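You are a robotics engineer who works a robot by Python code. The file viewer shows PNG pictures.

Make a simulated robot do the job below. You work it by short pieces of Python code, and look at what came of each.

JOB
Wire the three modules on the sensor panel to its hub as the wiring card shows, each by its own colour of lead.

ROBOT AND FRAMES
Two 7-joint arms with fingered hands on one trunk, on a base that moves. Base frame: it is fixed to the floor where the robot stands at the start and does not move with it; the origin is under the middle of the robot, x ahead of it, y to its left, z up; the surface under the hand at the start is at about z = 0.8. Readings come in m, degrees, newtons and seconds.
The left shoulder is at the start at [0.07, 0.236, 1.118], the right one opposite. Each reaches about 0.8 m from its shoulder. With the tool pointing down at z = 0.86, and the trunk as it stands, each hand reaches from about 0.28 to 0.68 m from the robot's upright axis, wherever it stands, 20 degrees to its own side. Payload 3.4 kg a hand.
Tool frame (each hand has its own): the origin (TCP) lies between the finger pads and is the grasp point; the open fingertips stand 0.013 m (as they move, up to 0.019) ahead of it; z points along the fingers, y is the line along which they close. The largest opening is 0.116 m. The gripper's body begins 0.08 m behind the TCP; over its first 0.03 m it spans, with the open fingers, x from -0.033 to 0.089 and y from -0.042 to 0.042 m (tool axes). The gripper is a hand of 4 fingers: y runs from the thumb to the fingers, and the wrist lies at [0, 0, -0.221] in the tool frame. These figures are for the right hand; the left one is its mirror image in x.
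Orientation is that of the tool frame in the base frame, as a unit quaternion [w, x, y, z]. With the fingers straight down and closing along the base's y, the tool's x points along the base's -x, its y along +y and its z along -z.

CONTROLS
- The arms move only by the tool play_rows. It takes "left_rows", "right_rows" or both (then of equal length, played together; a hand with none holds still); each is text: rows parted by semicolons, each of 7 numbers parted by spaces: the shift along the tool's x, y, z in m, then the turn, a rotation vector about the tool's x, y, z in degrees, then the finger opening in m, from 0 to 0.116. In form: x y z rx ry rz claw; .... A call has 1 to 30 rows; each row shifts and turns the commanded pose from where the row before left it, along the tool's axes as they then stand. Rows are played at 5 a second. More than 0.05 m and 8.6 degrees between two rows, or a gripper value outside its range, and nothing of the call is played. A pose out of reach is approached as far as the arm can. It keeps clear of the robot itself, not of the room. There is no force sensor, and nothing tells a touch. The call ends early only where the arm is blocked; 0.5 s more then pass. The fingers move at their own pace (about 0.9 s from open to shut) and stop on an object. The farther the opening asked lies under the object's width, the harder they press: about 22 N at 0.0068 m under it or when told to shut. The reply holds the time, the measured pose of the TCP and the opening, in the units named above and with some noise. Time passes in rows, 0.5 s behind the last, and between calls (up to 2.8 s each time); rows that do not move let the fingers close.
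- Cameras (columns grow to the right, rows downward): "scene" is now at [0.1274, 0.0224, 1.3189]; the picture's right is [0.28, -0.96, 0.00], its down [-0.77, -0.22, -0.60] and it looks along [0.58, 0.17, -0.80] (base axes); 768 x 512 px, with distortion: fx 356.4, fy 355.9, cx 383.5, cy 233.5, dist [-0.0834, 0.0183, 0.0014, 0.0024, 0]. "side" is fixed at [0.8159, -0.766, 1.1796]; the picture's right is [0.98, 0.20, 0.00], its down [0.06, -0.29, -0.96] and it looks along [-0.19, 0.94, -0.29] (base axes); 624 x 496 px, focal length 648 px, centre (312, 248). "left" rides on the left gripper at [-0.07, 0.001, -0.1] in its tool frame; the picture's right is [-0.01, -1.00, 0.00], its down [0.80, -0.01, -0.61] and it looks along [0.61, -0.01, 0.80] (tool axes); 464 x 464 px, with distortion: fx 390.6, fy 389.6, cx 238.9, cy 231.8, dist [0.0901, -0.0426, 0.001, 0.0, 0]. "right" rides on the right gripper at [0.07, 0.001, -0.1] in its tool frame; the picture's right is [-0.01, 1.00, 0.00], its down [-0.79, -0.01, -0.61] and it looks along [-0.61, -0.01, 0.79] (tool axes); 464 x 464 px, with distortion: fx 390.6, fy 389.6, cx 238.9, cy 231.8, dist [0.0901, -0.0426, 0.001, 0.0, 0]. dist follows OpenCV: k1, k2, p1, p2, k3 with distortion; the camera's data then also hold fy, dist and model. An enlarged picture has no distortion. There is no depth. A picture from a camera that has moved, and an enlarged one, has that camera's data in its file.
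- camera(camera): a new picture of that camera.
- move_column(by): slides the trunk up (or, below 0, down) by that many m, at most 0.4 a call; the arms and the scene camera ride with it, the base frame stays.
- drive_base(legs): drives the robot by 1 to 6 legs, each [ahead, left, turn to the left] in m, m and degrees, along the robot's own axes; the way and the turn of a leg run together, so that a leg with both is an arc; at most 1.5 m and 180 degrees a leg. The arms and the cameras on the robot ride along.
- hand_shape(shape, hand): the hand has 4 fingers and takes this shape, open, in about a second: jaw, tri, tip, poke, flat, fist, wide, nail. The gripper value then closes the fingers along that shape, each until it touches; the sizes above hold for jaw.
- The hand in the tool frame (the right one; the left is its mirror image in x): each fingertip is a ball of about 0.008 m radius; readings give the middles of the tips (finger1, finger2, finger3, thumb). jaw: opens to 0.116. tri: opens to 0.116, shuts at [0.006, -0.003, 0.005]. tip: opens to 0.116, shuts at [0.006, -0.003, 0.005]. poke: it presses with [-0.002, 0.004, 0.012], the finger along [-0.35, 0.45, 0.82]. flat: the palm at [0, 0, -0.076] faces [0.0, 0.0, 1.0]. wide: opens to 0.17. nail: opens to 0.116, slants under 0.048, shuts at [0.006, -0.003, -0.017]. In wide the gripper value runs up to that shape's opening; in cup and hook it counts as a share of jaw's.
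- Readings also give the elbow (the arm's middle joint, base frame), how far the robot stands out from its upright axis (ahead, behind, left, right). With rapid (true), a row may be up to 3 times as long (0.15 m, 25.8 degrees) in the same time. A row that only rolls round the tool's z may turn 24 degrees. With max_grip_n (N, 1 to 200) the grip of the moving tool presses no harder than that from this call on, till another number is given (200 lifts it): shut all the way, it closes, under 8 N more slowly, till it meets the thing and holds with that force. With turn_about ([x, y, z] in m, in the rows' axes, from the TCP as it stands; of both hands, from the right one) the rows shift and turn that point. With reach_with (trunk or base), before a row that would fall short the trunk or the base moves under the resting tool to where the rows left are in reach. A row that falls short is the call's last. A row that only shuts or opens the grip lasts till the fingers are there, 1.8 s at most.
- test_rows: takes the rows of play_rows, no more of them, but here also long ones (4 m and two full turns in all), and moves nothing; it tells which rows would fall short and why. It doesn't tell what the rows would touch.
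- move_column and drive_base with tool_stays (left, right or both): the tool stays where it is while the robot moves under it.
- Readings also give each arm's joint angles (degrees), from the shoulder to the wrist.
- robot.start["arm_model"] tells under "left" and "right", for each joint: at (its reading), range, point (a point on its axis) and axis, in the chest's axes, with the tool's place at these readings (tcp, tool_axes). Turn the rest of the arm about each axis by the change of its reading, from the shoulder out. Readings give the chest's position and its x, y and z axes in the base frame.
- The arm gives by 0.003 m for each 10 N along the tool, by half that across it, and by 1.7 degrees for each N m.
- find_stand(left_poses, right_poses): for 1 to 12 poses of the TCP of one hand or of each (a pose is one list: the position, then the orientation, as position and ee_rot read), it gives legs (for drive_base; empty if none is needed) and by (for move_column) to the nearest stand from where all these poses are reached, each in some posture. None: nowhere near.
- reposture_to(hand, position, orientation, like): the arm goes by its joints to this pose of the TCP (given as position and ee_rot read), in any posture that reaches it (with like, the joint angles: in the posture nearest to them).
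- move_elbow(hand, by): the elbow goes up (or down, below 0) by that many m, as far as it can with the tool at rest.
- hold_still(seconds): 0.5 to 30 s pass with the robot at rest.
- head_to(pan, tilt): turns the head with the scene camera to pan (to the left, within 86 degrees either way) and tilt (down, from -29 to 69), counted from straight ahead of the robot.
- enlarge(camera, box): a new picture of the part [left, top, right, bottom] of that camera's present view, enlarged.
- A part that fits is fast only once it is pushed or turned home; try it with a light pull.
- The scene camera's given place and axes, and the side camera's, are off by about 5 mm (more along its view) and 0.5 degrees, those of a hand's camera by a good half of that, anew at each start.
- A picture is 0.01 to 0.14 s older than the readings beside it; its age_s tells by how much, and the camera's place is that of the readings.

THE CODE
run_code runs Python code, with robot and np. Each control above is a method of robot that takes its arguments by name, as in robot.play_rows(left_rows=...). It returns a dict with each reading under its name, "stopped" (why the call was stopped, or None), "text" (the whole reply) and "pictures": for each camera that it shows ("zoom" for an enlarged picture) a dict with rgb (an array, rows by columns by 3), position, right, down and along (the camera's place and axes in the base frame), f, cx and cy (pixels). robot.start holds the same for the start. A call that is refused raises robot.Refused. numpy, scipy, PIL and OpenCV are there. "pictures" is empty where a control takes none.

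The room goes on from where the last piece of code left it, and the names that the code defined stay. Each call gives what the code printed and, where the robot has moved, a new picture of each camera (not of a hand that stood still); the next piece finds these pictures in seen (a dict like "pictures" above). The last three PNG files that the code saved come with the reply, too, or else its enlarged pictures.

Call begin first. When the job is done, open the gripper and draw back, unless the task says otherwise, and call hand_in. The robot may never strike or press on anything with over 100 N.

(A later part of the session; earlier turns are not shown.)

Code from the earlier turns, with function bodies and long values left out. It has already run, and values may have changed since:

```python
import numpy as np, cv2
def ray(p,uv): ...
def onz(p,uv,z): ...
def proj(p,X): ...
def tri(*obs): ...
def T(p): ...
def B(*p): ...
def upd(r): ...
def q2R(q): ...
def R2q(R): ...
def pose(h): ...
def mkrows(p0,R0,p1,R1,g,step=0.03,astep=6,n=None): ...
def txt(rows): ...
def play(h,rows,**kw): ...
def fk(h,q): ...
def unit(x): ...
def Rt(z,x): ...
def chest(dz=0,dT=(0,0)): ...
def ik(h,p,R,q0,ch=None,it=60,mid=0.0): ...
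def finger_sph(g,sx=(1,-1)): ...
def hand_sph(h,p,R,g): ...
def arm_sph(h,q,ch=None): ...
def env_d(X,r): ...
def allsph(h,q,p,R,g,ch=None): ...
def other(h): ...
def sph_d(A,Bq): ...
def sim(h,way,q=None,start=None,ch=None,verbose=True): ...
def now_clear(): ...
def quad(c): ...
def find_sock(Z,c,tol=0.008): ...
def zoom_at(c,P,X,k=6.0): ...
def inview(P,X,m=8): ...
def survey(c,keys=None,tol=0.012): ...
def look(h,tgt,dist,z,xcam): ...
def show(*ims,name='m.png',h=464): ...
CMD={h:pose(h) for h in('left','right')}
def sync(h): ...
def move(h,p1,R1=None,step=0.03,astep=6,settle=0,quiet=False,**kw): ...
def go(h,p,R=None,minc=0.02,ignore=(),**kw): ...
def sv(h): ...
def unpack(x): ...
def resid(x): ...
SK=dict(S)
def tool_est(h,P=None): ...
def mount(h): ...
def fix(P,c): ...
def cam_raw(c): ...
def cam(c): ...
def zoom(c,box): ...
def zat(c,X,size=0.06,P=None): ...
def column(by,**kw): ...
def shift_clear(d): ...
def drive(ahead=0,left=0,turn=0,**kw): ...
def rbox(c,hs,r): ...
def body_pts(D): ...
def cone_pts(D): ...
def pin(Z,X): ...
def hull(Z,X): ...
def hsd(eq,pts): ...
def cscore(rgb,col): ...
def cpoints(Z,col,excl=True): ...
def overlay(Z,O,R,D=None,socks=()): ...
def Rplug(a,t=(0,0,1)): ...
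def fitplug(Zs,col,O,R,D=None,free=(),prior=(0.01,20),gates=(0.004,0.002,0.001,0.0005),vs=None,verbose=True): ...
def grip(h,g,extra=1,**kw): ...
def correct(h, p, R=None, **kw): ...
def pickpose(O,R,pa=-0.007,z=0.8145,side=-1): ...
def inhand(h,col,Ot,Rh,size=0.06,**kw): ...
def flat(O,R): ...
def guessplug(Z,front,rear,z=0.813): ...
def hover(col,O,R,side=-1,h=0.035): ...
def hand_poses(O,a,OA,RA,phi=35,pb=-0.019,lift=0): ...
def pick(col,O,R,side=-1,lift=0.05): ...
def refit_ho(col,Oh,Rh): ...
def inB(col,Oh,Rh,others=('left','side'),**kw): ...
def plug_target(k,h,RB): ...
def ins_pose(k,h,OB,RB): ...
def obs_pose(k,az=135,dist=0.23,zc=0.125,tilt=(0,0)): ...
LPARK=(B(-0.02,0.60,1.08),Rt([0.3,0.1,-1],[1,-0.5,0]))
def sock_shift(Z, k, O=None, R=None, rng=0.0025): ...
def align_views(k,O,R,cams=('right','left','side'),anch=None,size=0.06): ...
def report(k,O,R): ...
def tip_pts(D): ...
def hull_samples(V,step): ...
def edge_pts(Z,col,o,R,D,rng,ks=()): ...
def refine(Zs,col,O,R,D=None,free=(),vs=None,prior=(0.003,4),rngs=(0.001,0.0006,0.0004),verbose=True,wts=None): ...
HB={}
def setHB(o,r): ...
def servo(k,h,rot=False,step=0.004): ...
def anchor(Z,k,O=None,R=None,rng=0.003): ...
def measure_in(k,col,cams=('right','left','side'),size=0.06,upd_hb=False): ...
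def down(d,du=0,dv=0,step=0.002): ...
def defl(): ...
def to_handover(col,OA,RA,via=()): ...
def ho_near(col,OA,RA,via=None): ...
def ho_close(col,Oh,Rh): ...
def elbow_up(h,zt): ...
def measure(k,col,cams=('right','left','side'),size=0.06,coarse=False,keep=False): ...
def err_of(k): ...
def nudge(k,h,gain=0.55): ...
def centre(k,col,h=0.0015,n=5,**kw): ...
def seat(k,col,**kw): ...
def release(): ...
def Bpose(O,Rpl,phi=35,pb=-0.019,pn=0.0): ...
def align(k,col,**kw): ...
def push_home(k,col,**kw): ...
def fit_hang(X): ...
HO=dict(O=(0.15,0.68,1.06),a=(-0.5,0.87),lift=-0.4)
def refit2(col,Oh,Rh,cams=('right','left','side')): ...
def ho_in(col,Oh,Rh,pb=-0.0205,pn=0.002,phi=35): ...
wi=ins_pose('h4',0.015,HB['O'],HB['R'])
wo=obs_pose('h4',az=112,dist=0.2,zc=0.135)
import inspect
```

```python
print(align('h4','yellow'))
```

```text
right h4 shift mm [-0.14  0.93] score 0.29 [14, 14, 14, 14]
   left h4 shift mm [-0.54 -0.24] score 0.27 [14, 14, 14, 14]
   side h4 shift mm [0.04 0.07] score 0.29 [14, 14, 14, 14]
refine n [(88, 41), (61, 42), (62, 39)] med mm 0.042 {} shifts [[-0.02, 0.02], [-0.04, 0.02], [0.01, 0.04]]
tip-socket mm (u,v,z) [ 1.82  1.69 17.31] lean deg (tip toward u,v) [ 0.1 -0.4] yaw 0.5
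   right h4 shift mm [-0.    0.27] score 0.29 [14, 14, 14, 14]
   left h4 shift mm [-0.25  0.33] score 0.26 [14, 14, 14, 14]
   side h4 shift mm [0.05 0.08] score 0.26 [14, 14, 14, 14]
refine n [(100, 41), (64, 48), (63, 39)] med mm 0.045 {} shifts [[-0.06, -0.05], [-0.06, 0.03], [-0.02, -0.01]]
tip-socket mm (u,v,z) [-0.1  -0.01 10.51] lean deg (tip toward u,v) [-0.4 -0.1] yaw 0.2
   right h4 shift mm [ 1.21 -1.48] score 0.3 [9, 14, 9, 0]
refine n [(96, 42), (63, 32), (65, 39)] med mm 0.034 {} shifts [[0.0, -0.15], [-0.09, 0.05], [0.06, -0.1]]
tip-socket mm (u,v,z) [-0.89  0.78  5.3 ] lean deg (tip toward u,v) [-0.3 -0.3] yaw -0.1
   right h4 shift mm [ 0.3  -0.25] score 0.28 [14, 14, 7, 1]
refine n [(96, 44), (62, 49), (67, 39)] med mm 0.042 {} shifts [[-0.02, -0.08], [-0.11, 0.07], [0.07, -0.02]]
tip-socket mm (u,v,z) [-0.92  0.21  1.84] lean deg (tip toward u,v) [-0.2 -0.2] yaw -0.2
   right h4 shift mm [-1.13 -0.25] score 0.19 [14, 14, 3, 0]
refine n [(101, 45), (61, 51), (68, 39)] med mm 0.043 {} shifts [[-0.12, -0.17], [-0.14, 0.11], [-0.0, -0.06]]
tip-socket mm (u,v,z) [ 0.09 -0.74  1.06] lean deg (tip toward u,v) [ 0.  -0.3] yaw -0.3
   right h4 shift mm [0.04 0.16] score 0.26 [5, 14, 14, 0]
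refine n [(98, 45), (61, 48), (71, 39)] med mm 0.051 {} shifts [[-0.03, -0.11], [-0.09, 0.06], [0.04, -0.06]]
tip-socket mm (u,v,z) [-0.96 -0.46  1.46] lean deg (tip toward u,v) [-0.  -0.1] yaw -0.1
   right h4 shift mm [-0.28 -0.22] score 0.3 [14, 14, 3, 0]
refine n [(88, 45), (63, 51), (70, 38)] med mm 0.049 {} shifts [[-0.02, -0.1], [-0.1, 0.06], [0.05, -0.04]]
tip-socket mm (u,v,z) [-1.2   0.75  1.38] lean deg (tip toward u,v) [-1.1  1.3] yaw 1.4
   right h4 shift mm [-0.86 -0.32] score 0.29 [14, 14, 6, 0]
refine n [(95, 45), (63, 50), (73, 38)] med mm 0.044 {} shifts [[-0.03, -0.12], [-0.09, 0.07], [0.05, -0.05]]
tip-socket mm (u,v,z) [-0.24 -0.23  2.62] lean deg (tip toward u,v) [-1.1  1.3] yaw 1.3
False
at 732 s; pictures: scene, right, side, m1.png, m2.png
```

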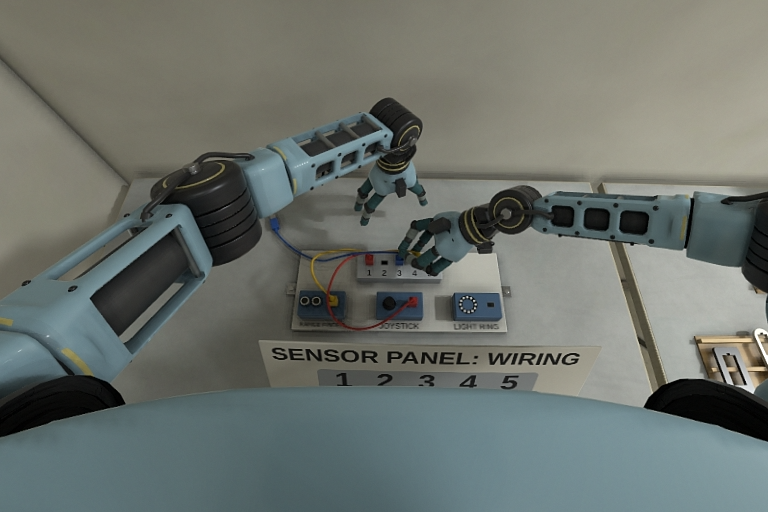

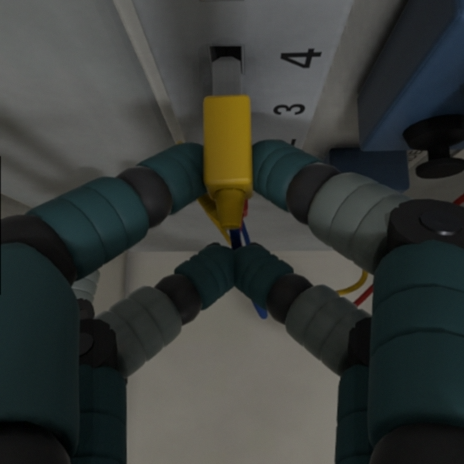

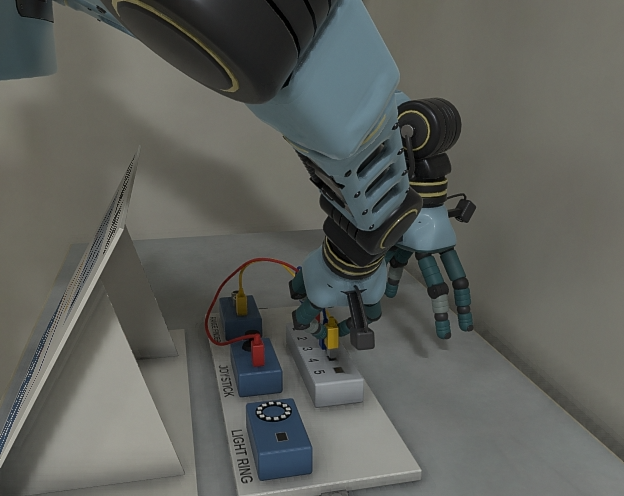

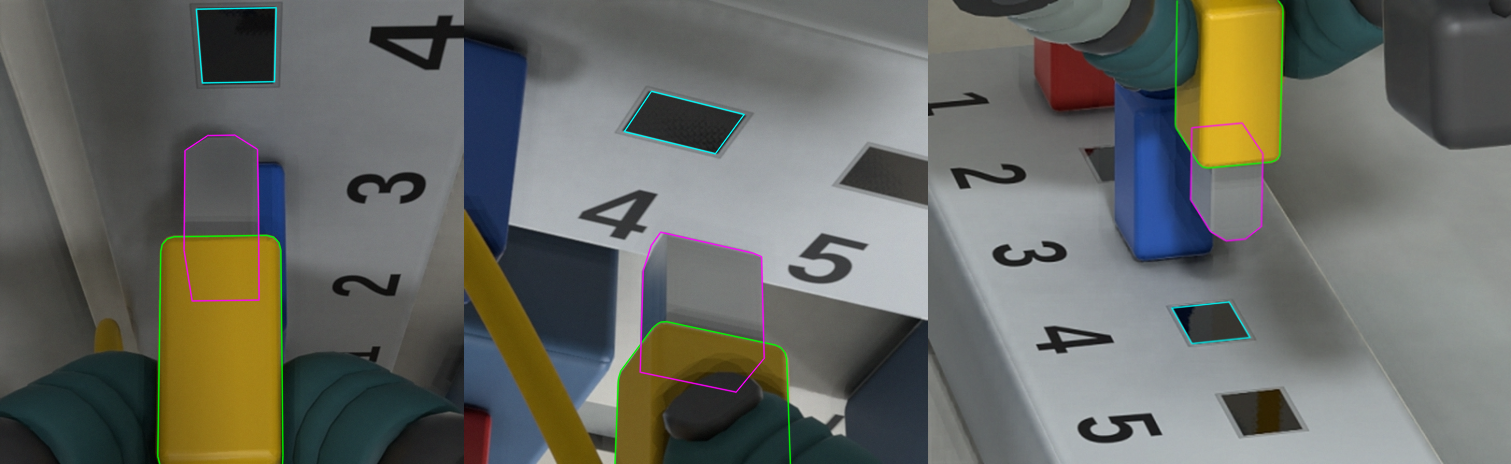

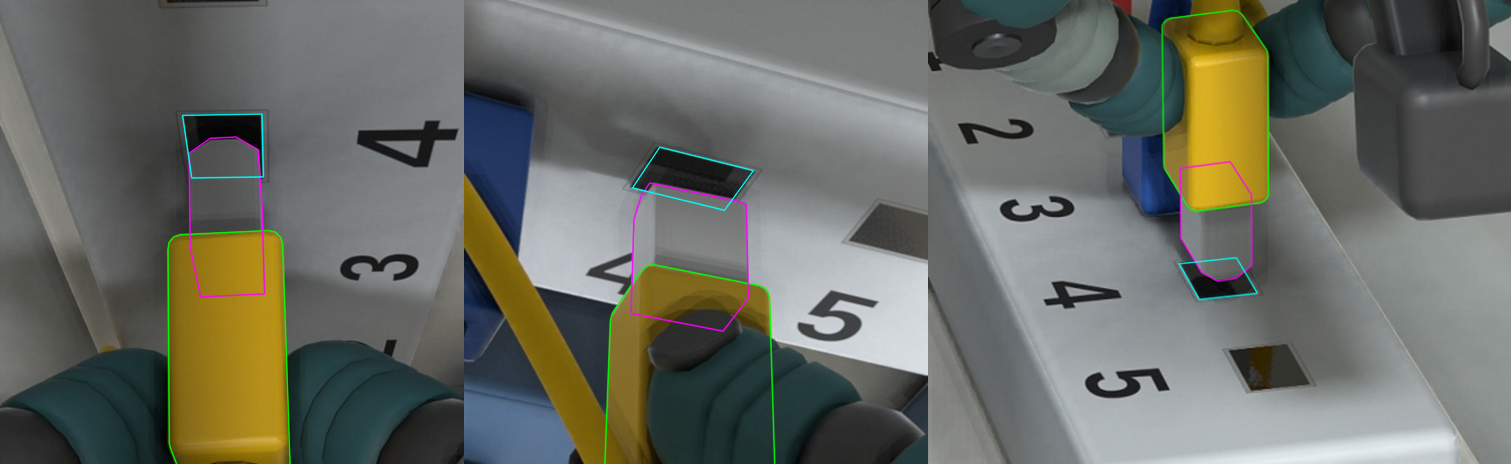

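```python
from scipy.spatial.transform import Rotation as Rot_
p,R=pose('right');print('cmd-meas',T(CMD['right'][0]-p)*1000, np.degrees(Rot_.from_matrix(CMD['right'][1]@R.T).as_rotvec()))
down(0.001)
measure('h4','yellow',keep=True)
e=err_of('h4')
if abs(e[0])<0.0006 and abs(e[1])<0.0008:
    print(push_home('h4','yellow'))
show(*HB['ims'],name='m3.png')
```

```text
cmd-meas [-0.3589 -1.858  -2.4076] [-0.3539  0.1282 -0.0454]
   right h4 shift mm [-0.52 -0.23] score 0.3 [14, 14, 3, 0]
refine n [(93, 45), (62, 41), (69, 39)] med mm 0.052 {} shifts [[-0.12, -0.21], [-0.25, 0.25], [0.11, 0.05]]
tip-socket mm (u,v,z) [-0.19  1.31  0.82] lean deg (tip toward u,v) [-0.6  1.1] yaw 1.4
at 733 s; pictures: scene, side, m3.png
```

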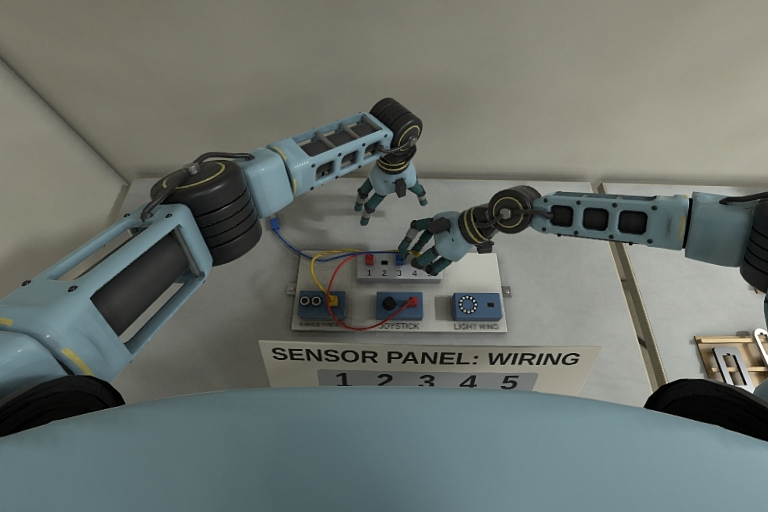

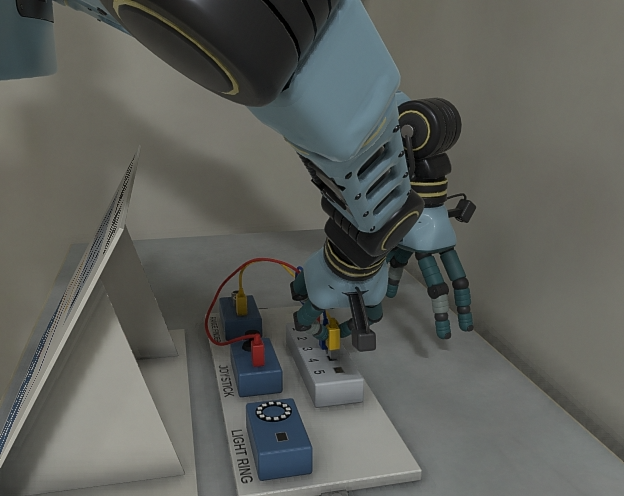

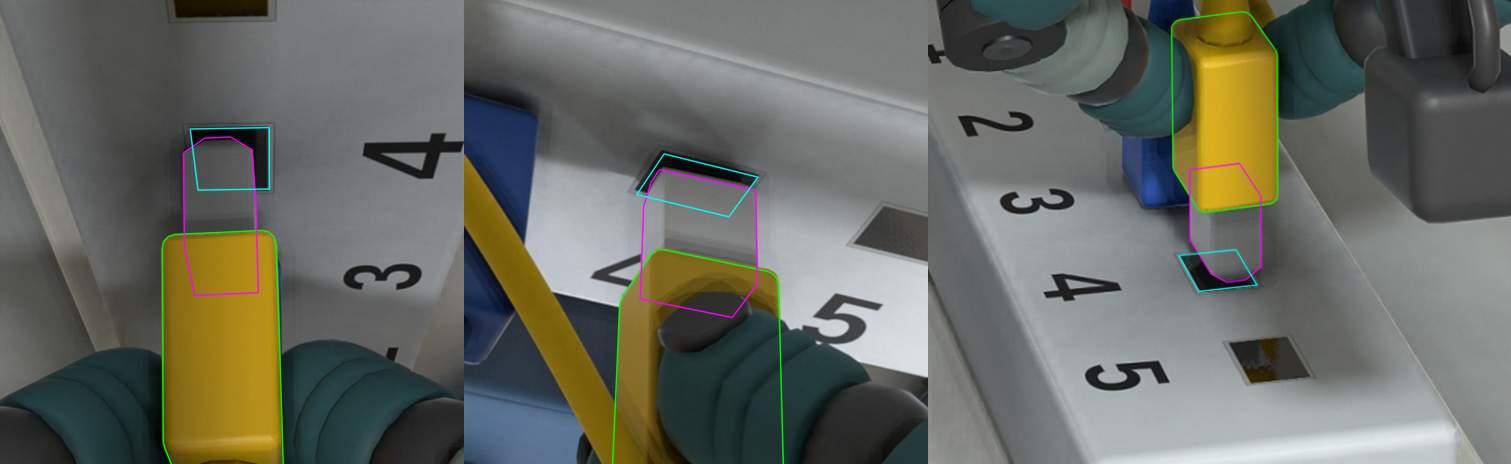

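```python
down(0.0003,dv=-0.0008)
measure('h4','yellow',keep=True)
e=err_of('h4')
if abs(e[0])<0.0006 and abs(e[1])<0.001:
    print(push_home('h4','yellow'))
show(*HB['ims'],name='m3.png')
```

```text
right h4 shift mm [-1.12  0.04] score 0.3 [14, 14, 4, 0]
refine n [(95, 45), (61, 39), (69, 38)] med mm 0.045 {} shifts [[-0.13, -0.18], [-0.25, 0.24], [0.11, 0.06]]
tip-socket mm (u,v,z) [-0.43  0.07  1.05] lean deg (tip toward u,v) [-0.8  1.2] yaw 1.3
refine n [(108, 15), (64, 20), (70, 2)] med mm 0.039 {} shifts [[0.61, -0.06], [-0.45, 0.34], [0.05, 0.04]]
tip-socket mm (u,v,z) [-0.42  0.26 -3.28] lean deg (tip toward u,v) [-0.4  2.4] yaw 1.6
  slip in hand mm [0.4 0.6 0.6] cmd-meas mm [ 1.1 -2.5 -2. ]
  lag mm 0.2
refine n [(101, 15), (66, 20), (75, 3)] med mm 0.050 {} shifts [[0.13, -0.12], [-0.46, 0.51], [0.06, 0.06]]
tip-socket mm (u,v,z) [-0.29  0.29 -6.26] lean deg (tip toward u,v) [0.7 2. ] yaw -0.8
  slip in hand mm [0.9 0.7 0.2] cmd-meas mm [ 1.7 -2.  -2.4]
  lag mm 0.2
refine n [(91, 15), (62, 20), (57, 11)] med mm 0.049 {} shifts [[-0.1, 0.0], [-0.26, 0.43], [0.04, 0.04]]
tip-socket mm (u,v,z) [ 0.05 -0.14 -7.48] lean deg (tip toward u,v) [-1.2  0.7] yaw 0.4
  slip in hand mm [0.1 0.7 0.5] cmd-meas mm [ 1.1 -1.4 -3.9]
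  lag mm 2.0
refine n [(104, 14), (59, 12), (57, 12)] med mm 0.045 {} shifts [[-0.38, 1.2], [-0.05, 0.39], [0.02, 0.06]]
tip-socket mm (u,v,z) [-0.77  0.07 -9.  ] lean deg (tip toward u,v) [-2.6  0.1] yaw 0.8
  slip in hand mm [-1.3  0.7  1.8] cmd-meas mm [ 0.6 -1.6 -4. ]
  lag mm 3.4
refine n [(105, 13), (69, 19), (58, 11)] med mm 0.043 {} shifts [[-0.42, 0.39], [-0.12, 0.4], [0.03, 0.05]]
tip-socket mm (u,v,z) [ -1.32   0.22 -12.59] lean deg (tip toward u,v) [-2.8  0.6] yaw 1.4
  slip in hand mm [-1.5  0.9  0.9] cmd-meas mm [ 0.9 -1.3 -4.3]
  lag mm 2.9
True
at 738 s; pictures: scene, right, side, m3.png
```

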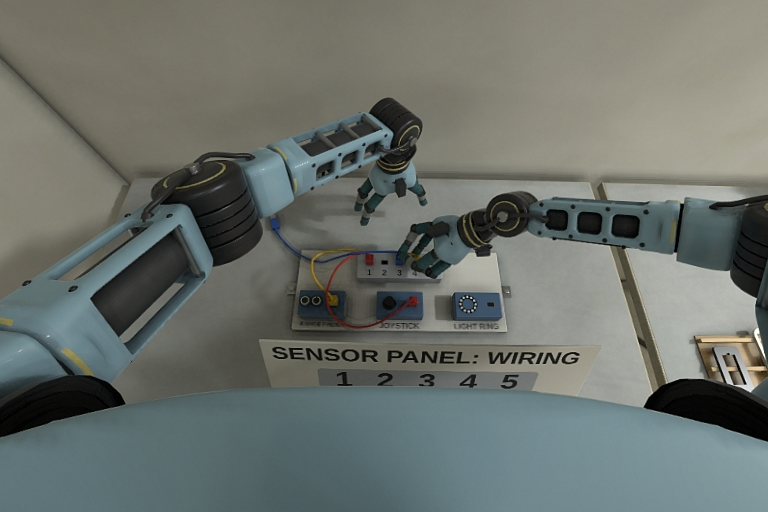

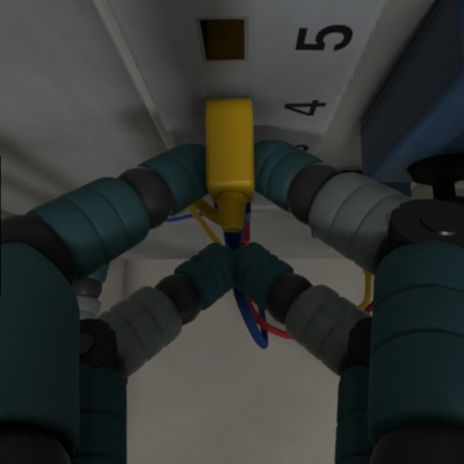

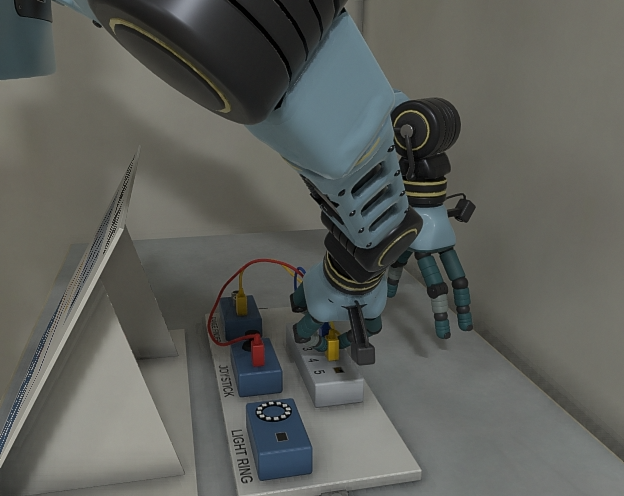

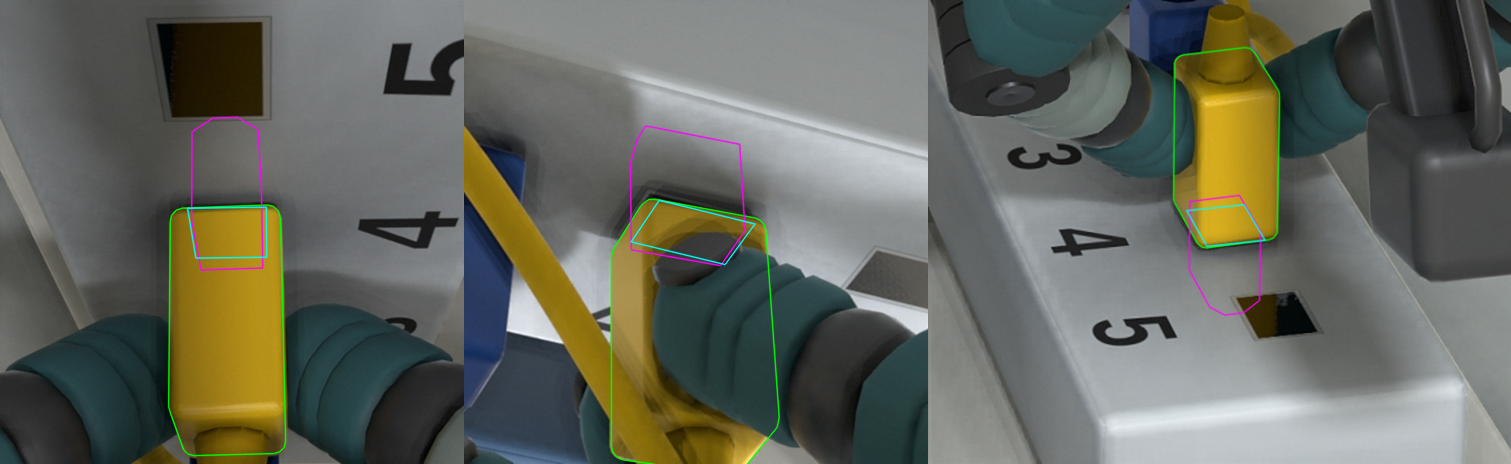

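```python
print(seat('h4','yellow'))
show(*HB['ims'],name='m3.png')
```

```text
refine n [(106, 13), (73, 17), (74, 11)] med mm 0.075 {} shifts [[0.44, -0.07], [-0.2, 0.48], [0.05, 0.05]]
tip-socket mm (u,v,z) [ -1.34   0.59 -13.5 ] lean deg (tip toward u,v) [-1.4  1.8] yaw 0.3
  slip in hand mm [-1.1  0.3  0.4] cmd-meas mm [ 0.  -2.1 -5. ]
refine n [(97, 13), (65, 8), (74, 11)] med mm 0.055 {} shifts [[0.21, -0.24], [-0.53, 0.35], [0.05, 0.04]]
tip-socket mm (u,v,z) [ -0.08   0.39 -12.94] lean deg (tip toward u,v) [0.8 1.4] yaw 0.3
  slip in hand mm [ 1.5  0.3 -0.3] cmd-meas mm [-0.1 -2.   1.3]
refine n [(96, 13), (75, 14), (77, 11)] med mm 0.060 {} shifts [[-0.25, -0.42], [-0.42, 0.46], [0.04, 0.05]]
tip-socket mm (u,v,z) [ -0.67   0.44 -13.15] lean deg (tip toward u,v) [-0.6  1.3] yaw -0.7
  slip in hand mm [0.6 0.8 0.2] cmd-meas mm [ 1.2 -1.6 -4.5]
depth pressed/pulled/pressed mm [-13.5  -12.94 -13.15]
True
at 742 s; pictures: scene, side, m3.png
```

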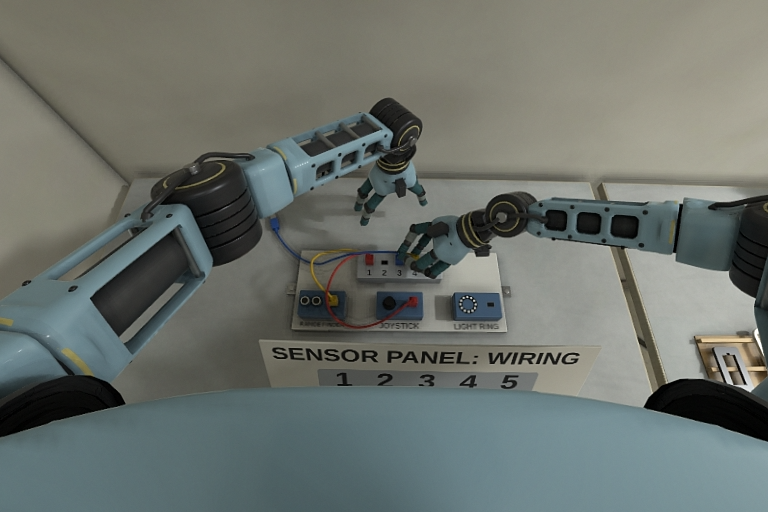

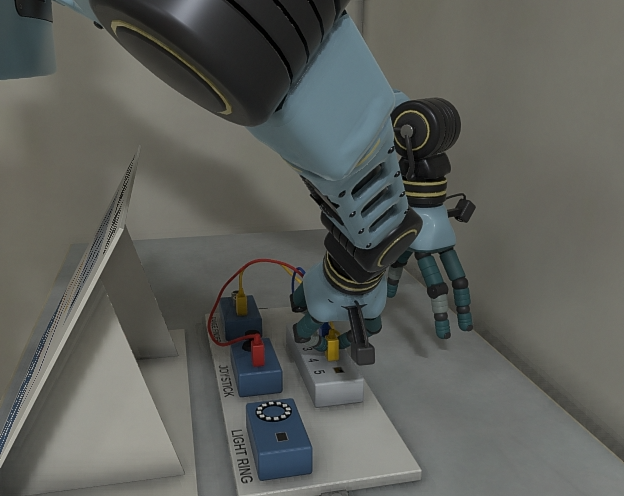

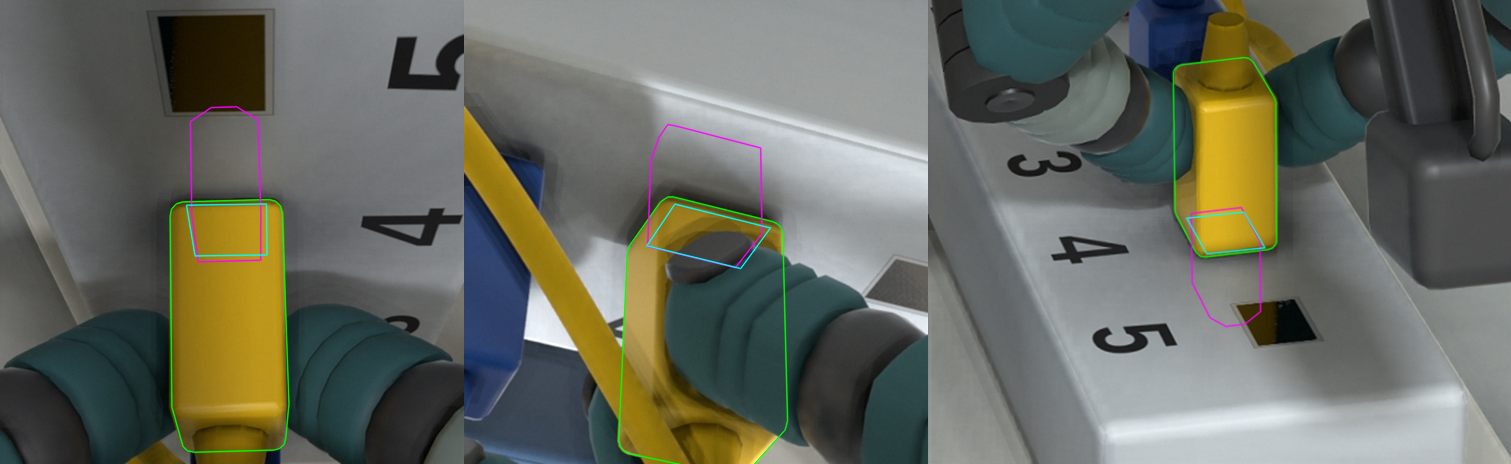

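```python
down(-0.003,du=-0.0012);grip('right',0.04,extra=2)
pc,Rc=CMD['right'];move('right',pc-Rc[:,2]*0.03,step=0.008)
show(zat('left',SK['h4']+[0,0,0.03],0.14)['rgb'],zat('side',SK['h4']+[0,0,0.03],0.14)['rgb'],zat('scene',SK['h4']+[0,0,0.03],0.2)['rgb'],name='z.png')
```

```text
right width 0.0399 [[0.0193, 0.0289, 0.0047], [-0.019, 0.0282, 0.0051], [-0.0194, -0.0278, 0.0046], [0.0175, -0.0278, 0.005]]
right at [0.385  0.6015 0.8966] err mm [-2.1  1.8  0.2] deg [ 0.43  0.12 -0.12] q [  65   50 -105  101  -75   29   31] el [0.75 0.45 1.22]
at 745 s; pictures: scene, right, side, z.png
```

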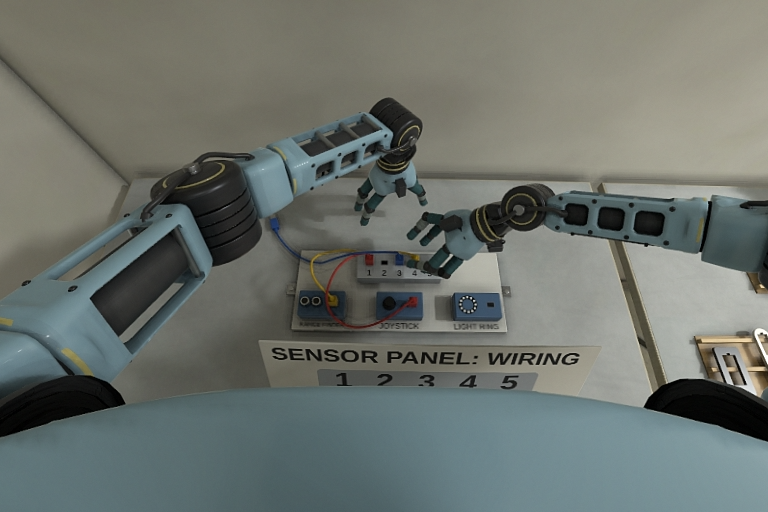

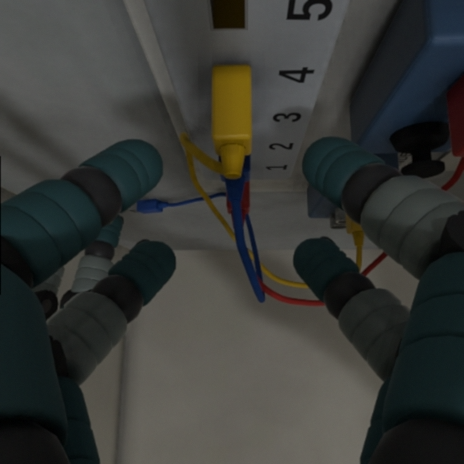

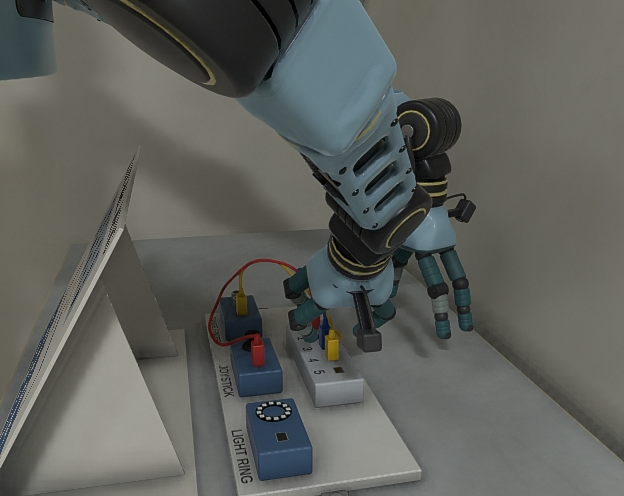

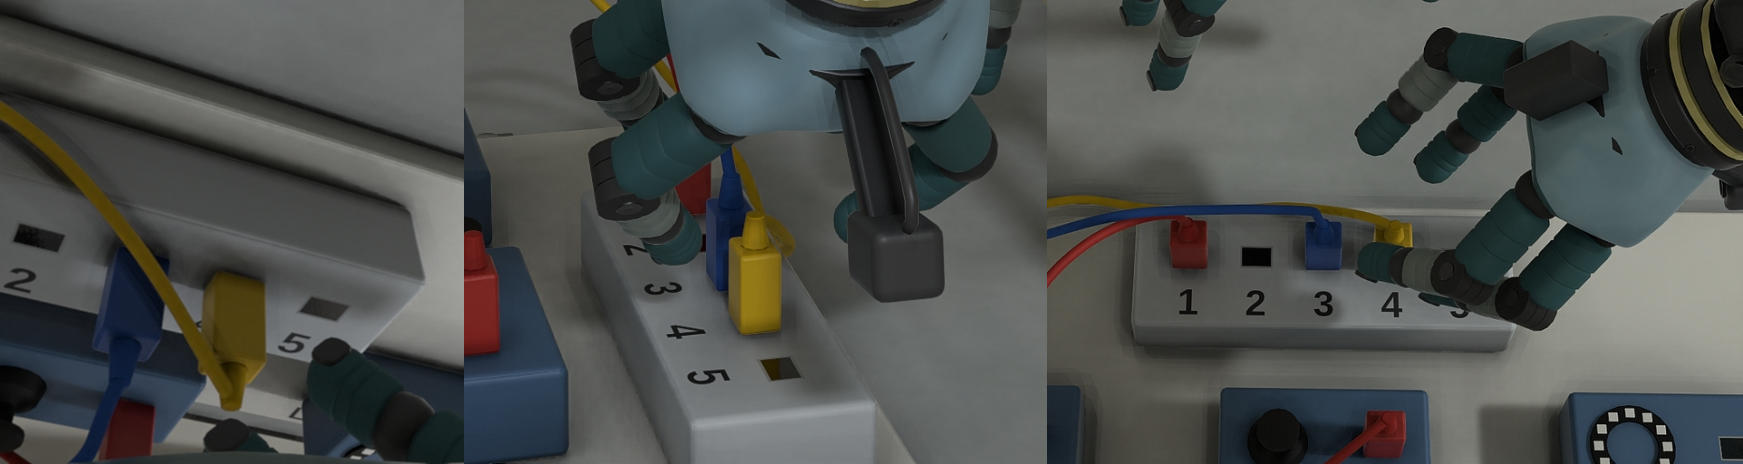

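```python
pc,Rc=CMD['right'];move('right',pc-Rc[:,2]*0.08,step=0.015)
go('left',CMD['left'][0]+[0,0,0.19])
go('right',B(0.60,0.60,1.12))
show(zat('scene',B(0.22,0.62,0.84),0.42)['rgb'],zat('side',B(0.25,0.6,0.87),0.3)['rgb'],zat('left',B(0.28,0.62,0.86),0.3)['rgb'],name='z.png',h=600)
```

```text
right at [0.4384 0.6001 0.9578] err mm [-1.7  0.9  1.5] deg [ 0.38  0.21 -0.1 ] q [  70   64 -102  111  -70   38   27] el [0.78 0.41 1.26]
left at [0.3334 0.7237 1.0679] err mm [1.3 2.7 0.4] deg [0.   0.   0.01] q [  77    4  -73   65 -109   98  -10] el [0.09 0.53 1.25]
right at [0.6029 0.5981 1.1194] err mm [ 2.9 -1.9 -0.6] deg [ 0.39  0.4  -0.17] q [ 81  90 -86 110 -51  72  13] el [0.83 0.3  1.31]
at 752 s; pictures: scene, right, left, side
```

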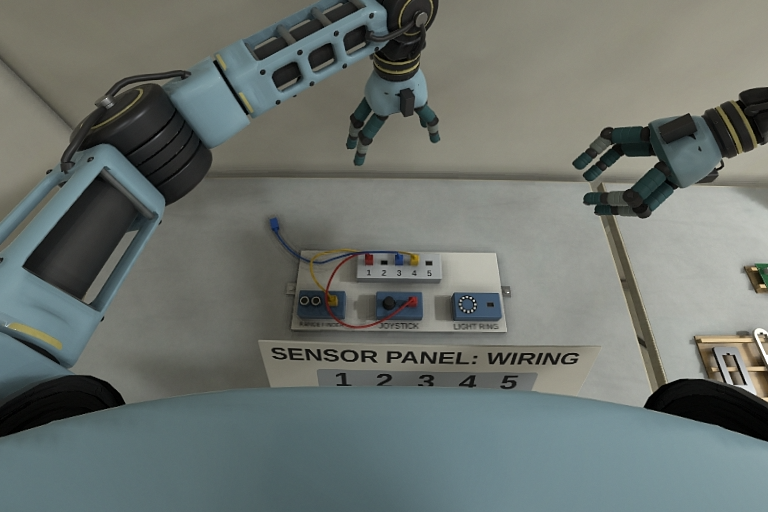

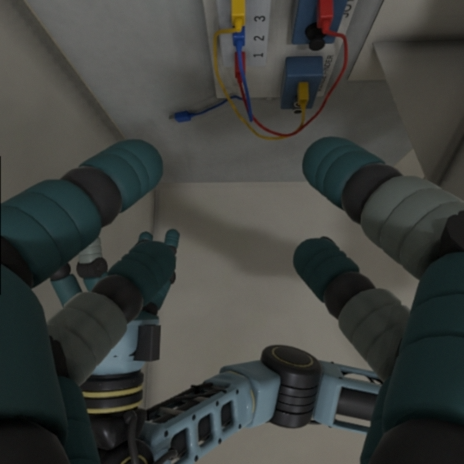

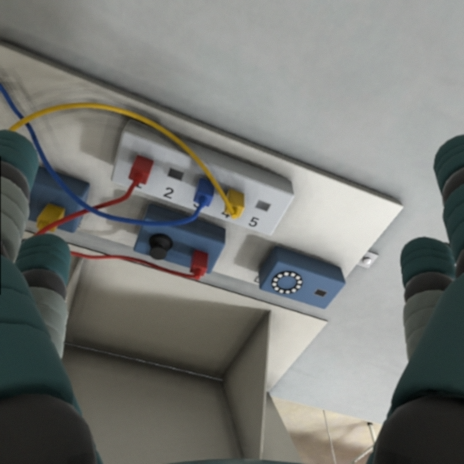

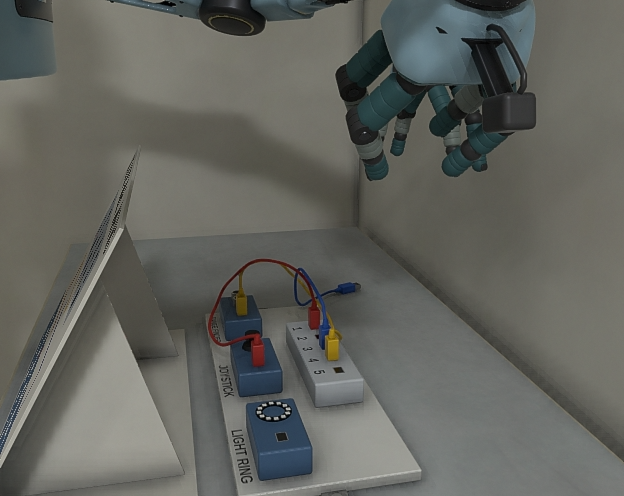

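View /tmp/z.png

```text
The path /tmp/z.png does not exist. Please provide a valid path.
```

```python
Zs=[zat('scene',B(0.22,0.62,0.84),0.42),zat('side',B(0.25,0.6,0.87),0.3),zat('right',B(0.25,0.62,0.86),0.3)]
show(*[z['rgb'] for z in Zs],name='z2.png',h=600)
Z=zat('left',B(0.28,0.62,0.86),0.3)
show(Z['rgb'],name='z3.png',h=700)
```

```text
at 752 s; pictures: z3.png
```

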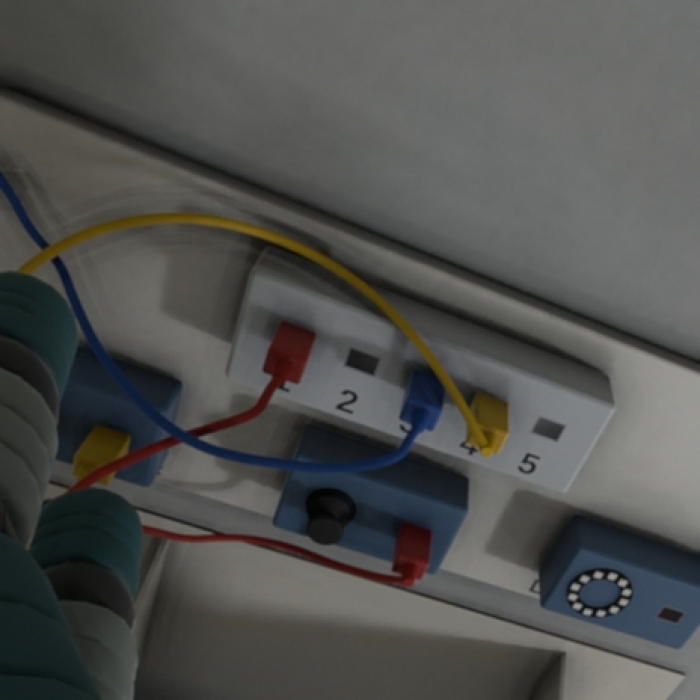

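```python
show(Zs[0],Zs[1],name='z2.png',h=600)
Zb=zat('scene',B(0.07,0.72,0.81),0.12)
show(Zb,Zs[2],name='z3.png',h=Zb['rgb'].shape[0]);print(Zb['rgb'].shape)
print(LPARK, HO)
```

```text
(512, 768, 3)
(array([0.5381, 0.2661, 1.08  ]), array([[-0.0834, -0.9752,  0.205 ],
       [-0.9746,  0.0369, -0.2211],
       [ 0.2081, -0.2182, -0.9535]])) {'O': (0.15, 0.68, 1.06), 'a': (-0.5, 0.87), 'lift': -0.4}
at 752 s; pictures: z2.png, z3.png
```

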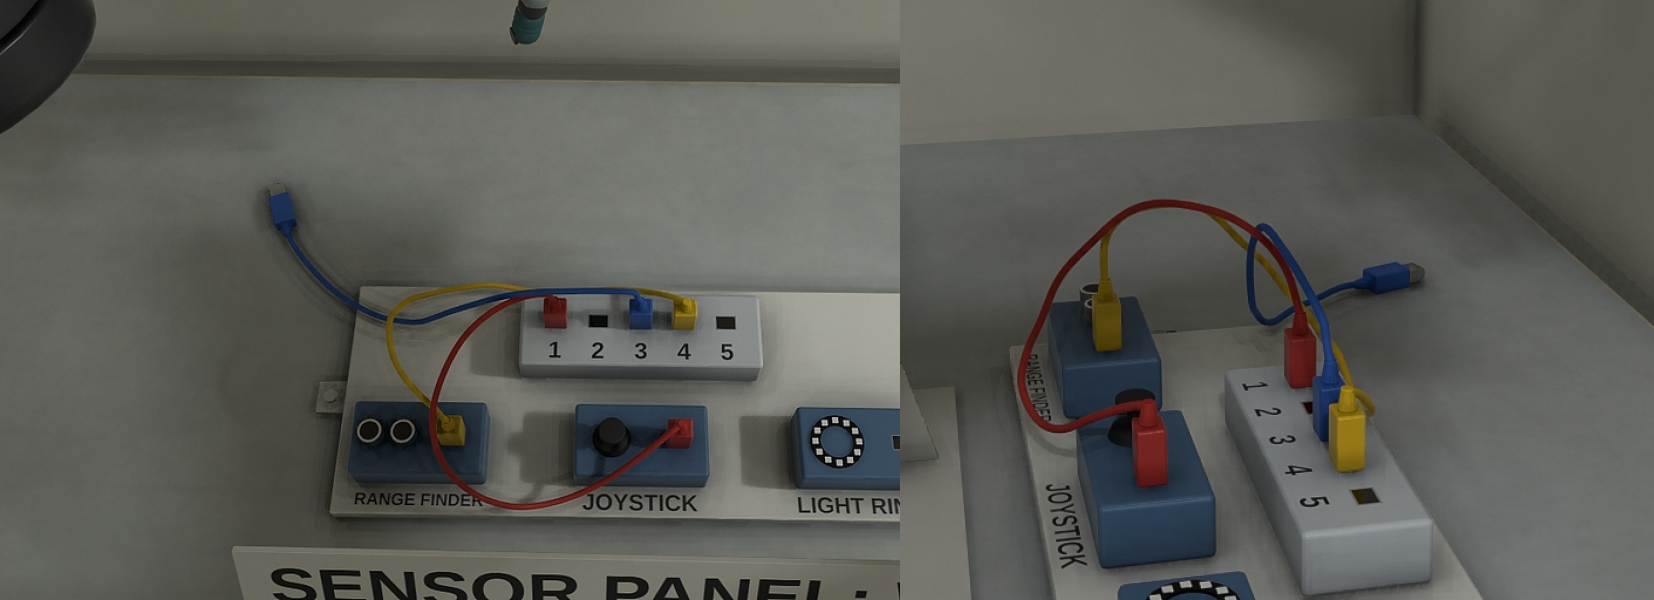

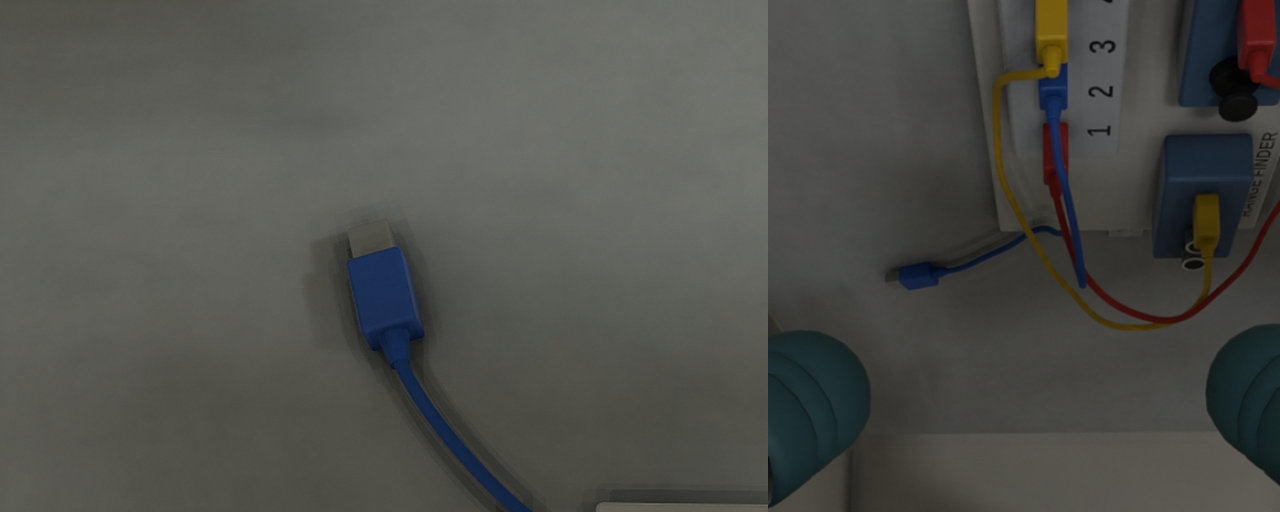

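```python
col='blue'
Op,Rp=guessplug(Zb,(374,255),(394,328))
print(T(Op),T(Rp[:,0]))
Zs=[Zb,zat('side',Op,0.08)]
o,r,_,Zc=fitplug(Zs,col,Op,Rp,vs=[0.002,0.002],prior=(0.004,8))
print(T(o),T(r[:,0]),T(r[:,2]))
show(*[overlay(z,o,r) for z in Zc],name='z.png')
Op,Rp=flat(o,r)
pg,Rg=pickpose(Op,Rp)
print(T(pg),T(Rg[:,0]), 'cur x',T(CMD['left'][1][:,0]))
print(sim('left',[(B(0.12,0.70,1.04),CMD['left'][1]),(pg+[0,0,0.12],Rg),(pg,Rg)]))
```

```text
[0.0672 0.72   0.8065] [-0.3685  0.9296  0.    ]
fit n [116, 166] rms mm 0.119 {} shifts mm [[-3.1, -0.2], [2.3, 4.7]]
[0.0602 0.7255 0.7995] [-0.3378  0.9412 -0.0009] [0.0056 0.003  1.    ]
[0.0562 0.7368 0.8145] [-0.3378  0.9412  0.    ] cur x [ 0.3746 -0.9272  0.    ]
sim left err 0.0001 q [  47.   26.  -60.   51. -124.   72.  129.] {'back': 0.047, 'lwall': 0.236, 'card': 0.131, 'table': 0.001, 'panel': 0.08, 'other': 0.215}
(array([  46.7679,   26.1925,  -60.4468,   50.5332, -124.2272,   71.5324,  129.1129]), np.float64(0.00011740427055125791), {'back': np.float64(0.047327529746500244), 'lwall': np.float64(0.2362811286861502), 'card': np.float64(0.13061522546909285), 'table': np.float64(0.0014999999999999528), 'panel': np.float64(0.08011859733415959), 'other': np.float64(0.21533197061747095)})
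at 752 s; pictures: z.png
```

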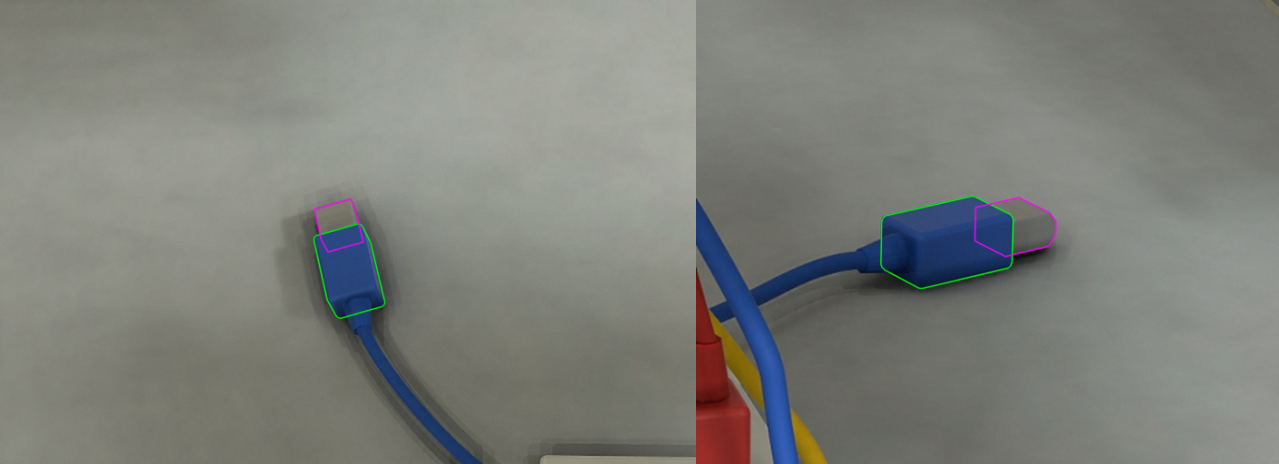

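```python
print([j['range'] for j in robot.start['arm_model']['left']['joints']] if 'joints' in robot.start['arm_model']['left'] else robot.start['arm_model']['left'].keys())
Op,Rp=guessplug(Zb,(374,255),(394,328));Op,Rp=flat(Op,r)
pg,Rg=pickpose(Op,Rp)
for xm in [(1,0.35,0),(-1,-0.35,0)]:
    path=[(B(0.16,0.70,1.06),CMD['left'][1]),(B(0.13,0.70,1.04),Rt([0,0,-1],xm)),(pg+[0,0,0.16],Rg),(pg+[0,0,0.02],Rg)]
    for n in range(1,5): sim('left',path[:n])
    print()
HO=dict(O=(0.16,0.70,1.03),a=(-0.5,0.87),lift=-0.5)
OA0,RA0=Rg.T@(Op-pg),Rg.T@Rp
pl,wa,wb=hand_poses(HO['O'],HO['a'],OA0,RA0,lift=HO['lift'])
print(T(wa[0]),T(wa[1][:,2]),T(wb[0]),T(wb[1][:,2]))
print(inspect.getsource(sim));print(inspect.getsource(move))
```

```text
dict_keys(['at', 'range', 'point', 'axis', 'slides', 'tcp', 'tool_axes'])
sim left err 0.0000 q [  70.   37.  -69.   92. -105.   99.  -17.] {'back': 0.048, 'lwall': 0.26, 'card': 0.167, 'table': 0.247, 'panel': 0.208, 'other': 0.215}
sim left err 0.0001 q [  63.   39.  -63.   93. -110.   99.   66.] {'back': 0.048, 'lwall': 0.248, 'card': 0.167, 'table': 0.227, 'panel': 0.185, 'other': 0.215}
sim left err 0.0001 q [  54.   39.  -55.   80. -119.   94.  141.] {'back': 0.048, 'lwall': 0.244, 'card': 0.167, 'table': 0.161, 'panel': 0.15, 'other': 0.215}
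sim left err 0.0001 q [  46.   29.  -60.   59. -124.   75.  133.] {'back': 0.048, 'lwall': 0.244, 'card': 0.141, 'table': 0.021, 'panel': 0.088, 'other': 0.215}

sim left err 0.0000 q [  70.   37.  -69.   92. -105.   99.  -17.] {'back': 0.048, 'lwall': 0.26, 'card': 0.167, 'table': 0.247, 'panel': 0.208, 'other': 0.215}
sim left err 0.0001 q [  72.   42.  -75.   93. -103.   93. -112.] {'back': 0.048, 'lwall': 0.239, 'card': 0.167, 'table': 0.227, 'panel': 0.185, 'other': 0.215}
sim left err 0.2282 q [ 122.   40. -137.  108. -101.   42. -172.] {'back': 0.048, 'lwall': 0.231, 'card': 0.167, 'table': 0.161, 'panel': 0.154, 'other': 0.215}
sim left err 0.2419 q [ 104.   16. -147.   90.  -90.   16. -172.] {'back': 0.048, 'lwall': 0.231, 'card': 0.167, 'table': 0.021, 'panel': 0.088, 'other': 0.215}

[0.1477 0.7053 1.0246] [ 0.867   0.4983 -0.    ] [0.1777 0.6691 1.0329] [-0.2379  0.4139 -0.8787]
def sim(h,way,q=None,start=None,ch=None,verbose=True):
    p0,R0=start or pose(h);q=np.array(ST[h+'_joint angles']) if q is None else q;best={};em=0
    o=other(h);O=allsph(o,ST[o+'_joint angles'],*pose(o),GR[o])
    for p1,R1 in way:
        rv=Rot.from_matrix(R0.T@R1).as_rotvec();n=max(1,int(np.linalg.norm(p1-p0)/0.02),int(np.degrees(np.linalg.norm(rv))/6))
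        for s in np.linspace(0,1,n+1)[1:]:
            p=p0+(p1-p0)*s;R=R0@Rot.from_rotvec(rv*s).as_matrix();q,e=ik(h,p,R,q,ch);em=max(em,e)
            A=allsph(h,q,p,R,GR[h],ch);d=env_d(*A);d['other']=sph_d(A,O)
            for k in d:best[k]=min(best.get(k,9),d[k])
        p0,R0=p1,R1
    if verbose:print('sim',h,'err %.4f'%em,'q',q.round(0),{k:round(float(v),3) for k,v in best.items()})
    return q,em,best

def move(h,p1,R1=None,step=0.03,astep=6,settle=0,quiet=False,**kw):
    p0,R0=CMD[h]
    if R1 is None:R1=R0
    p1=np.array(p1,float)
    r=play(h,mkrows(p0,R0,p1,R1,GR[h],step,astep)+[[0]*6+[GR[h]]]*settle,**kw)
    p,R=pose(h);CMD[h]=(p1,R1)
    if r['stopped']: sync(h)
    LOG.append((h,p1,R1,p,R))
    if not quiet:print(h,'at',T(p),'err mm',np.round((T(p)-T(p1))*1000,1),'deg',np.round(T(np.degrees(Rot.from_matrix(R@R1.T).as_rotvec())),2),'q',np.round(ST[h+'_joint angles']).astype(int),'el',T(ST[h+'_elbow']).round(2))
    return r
at 752 s; pictures: none, as the robot has not moved
```

```python
grip('left',0.032)
go('left',B(0.16,0.70,1.06));go('left',B(0.13,0.70,1.04),Rt([0,0,-1],(1,0.35,0)));go('left',pg+[0,0,0.16],Rg)
(Op,Rp),im=hover(col,Op,Rp)
show(im,name='z.png')
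```

```text
left width 0.0319 [[-0.0187, 0.0234, 0.0051], [0.019, 0.0241, 0.0056], [0.0195, -0.0234, 0.004], [-0.0184, -0.0241, 0.0042]]
left at [0.159  0.6989 1.0605] err mm [-1.  -1.1  0.5] deg [-0.   -0.11  0.01] q [  69   37  -68   94 -106  100  -16] el [-0.06  0.49  1.24]
left at [0.1299 0.6986 1.0414] err mm [-0.1 -1.4  1.4] deg [0.01 0.16 0.  ] q [  62   40  -62   94 -111  100   66] el [-0.07  0.47  1.22]
left at [0.0616 0.731  0.9741] err mm [-1.6 -0.3 -0.4] deg [-0.35 -0.1  -0.25] q [  52   39  -54   81 -119   94  140] el [-0.07  0.46  1.19]
left at [0.0619 0.7295 0.8494] err mm [-1.2 -1.8 -0.1] deg [-0.11  0.   -0.2 ] q [  46   32  -59   64 -125   78  135] el [-0.04  0.45  1.15]
fit n [266] rms mm 0.067 {} shifts mm [[-0.0, -0.0]]
plug [0.0653 0.7222 0.8062] a [-0.3303  0.9425  0.0516] t [ 0.0136 -0.0499  0.9987]
at 765 s; pictures: scene, left, side, z.png
```

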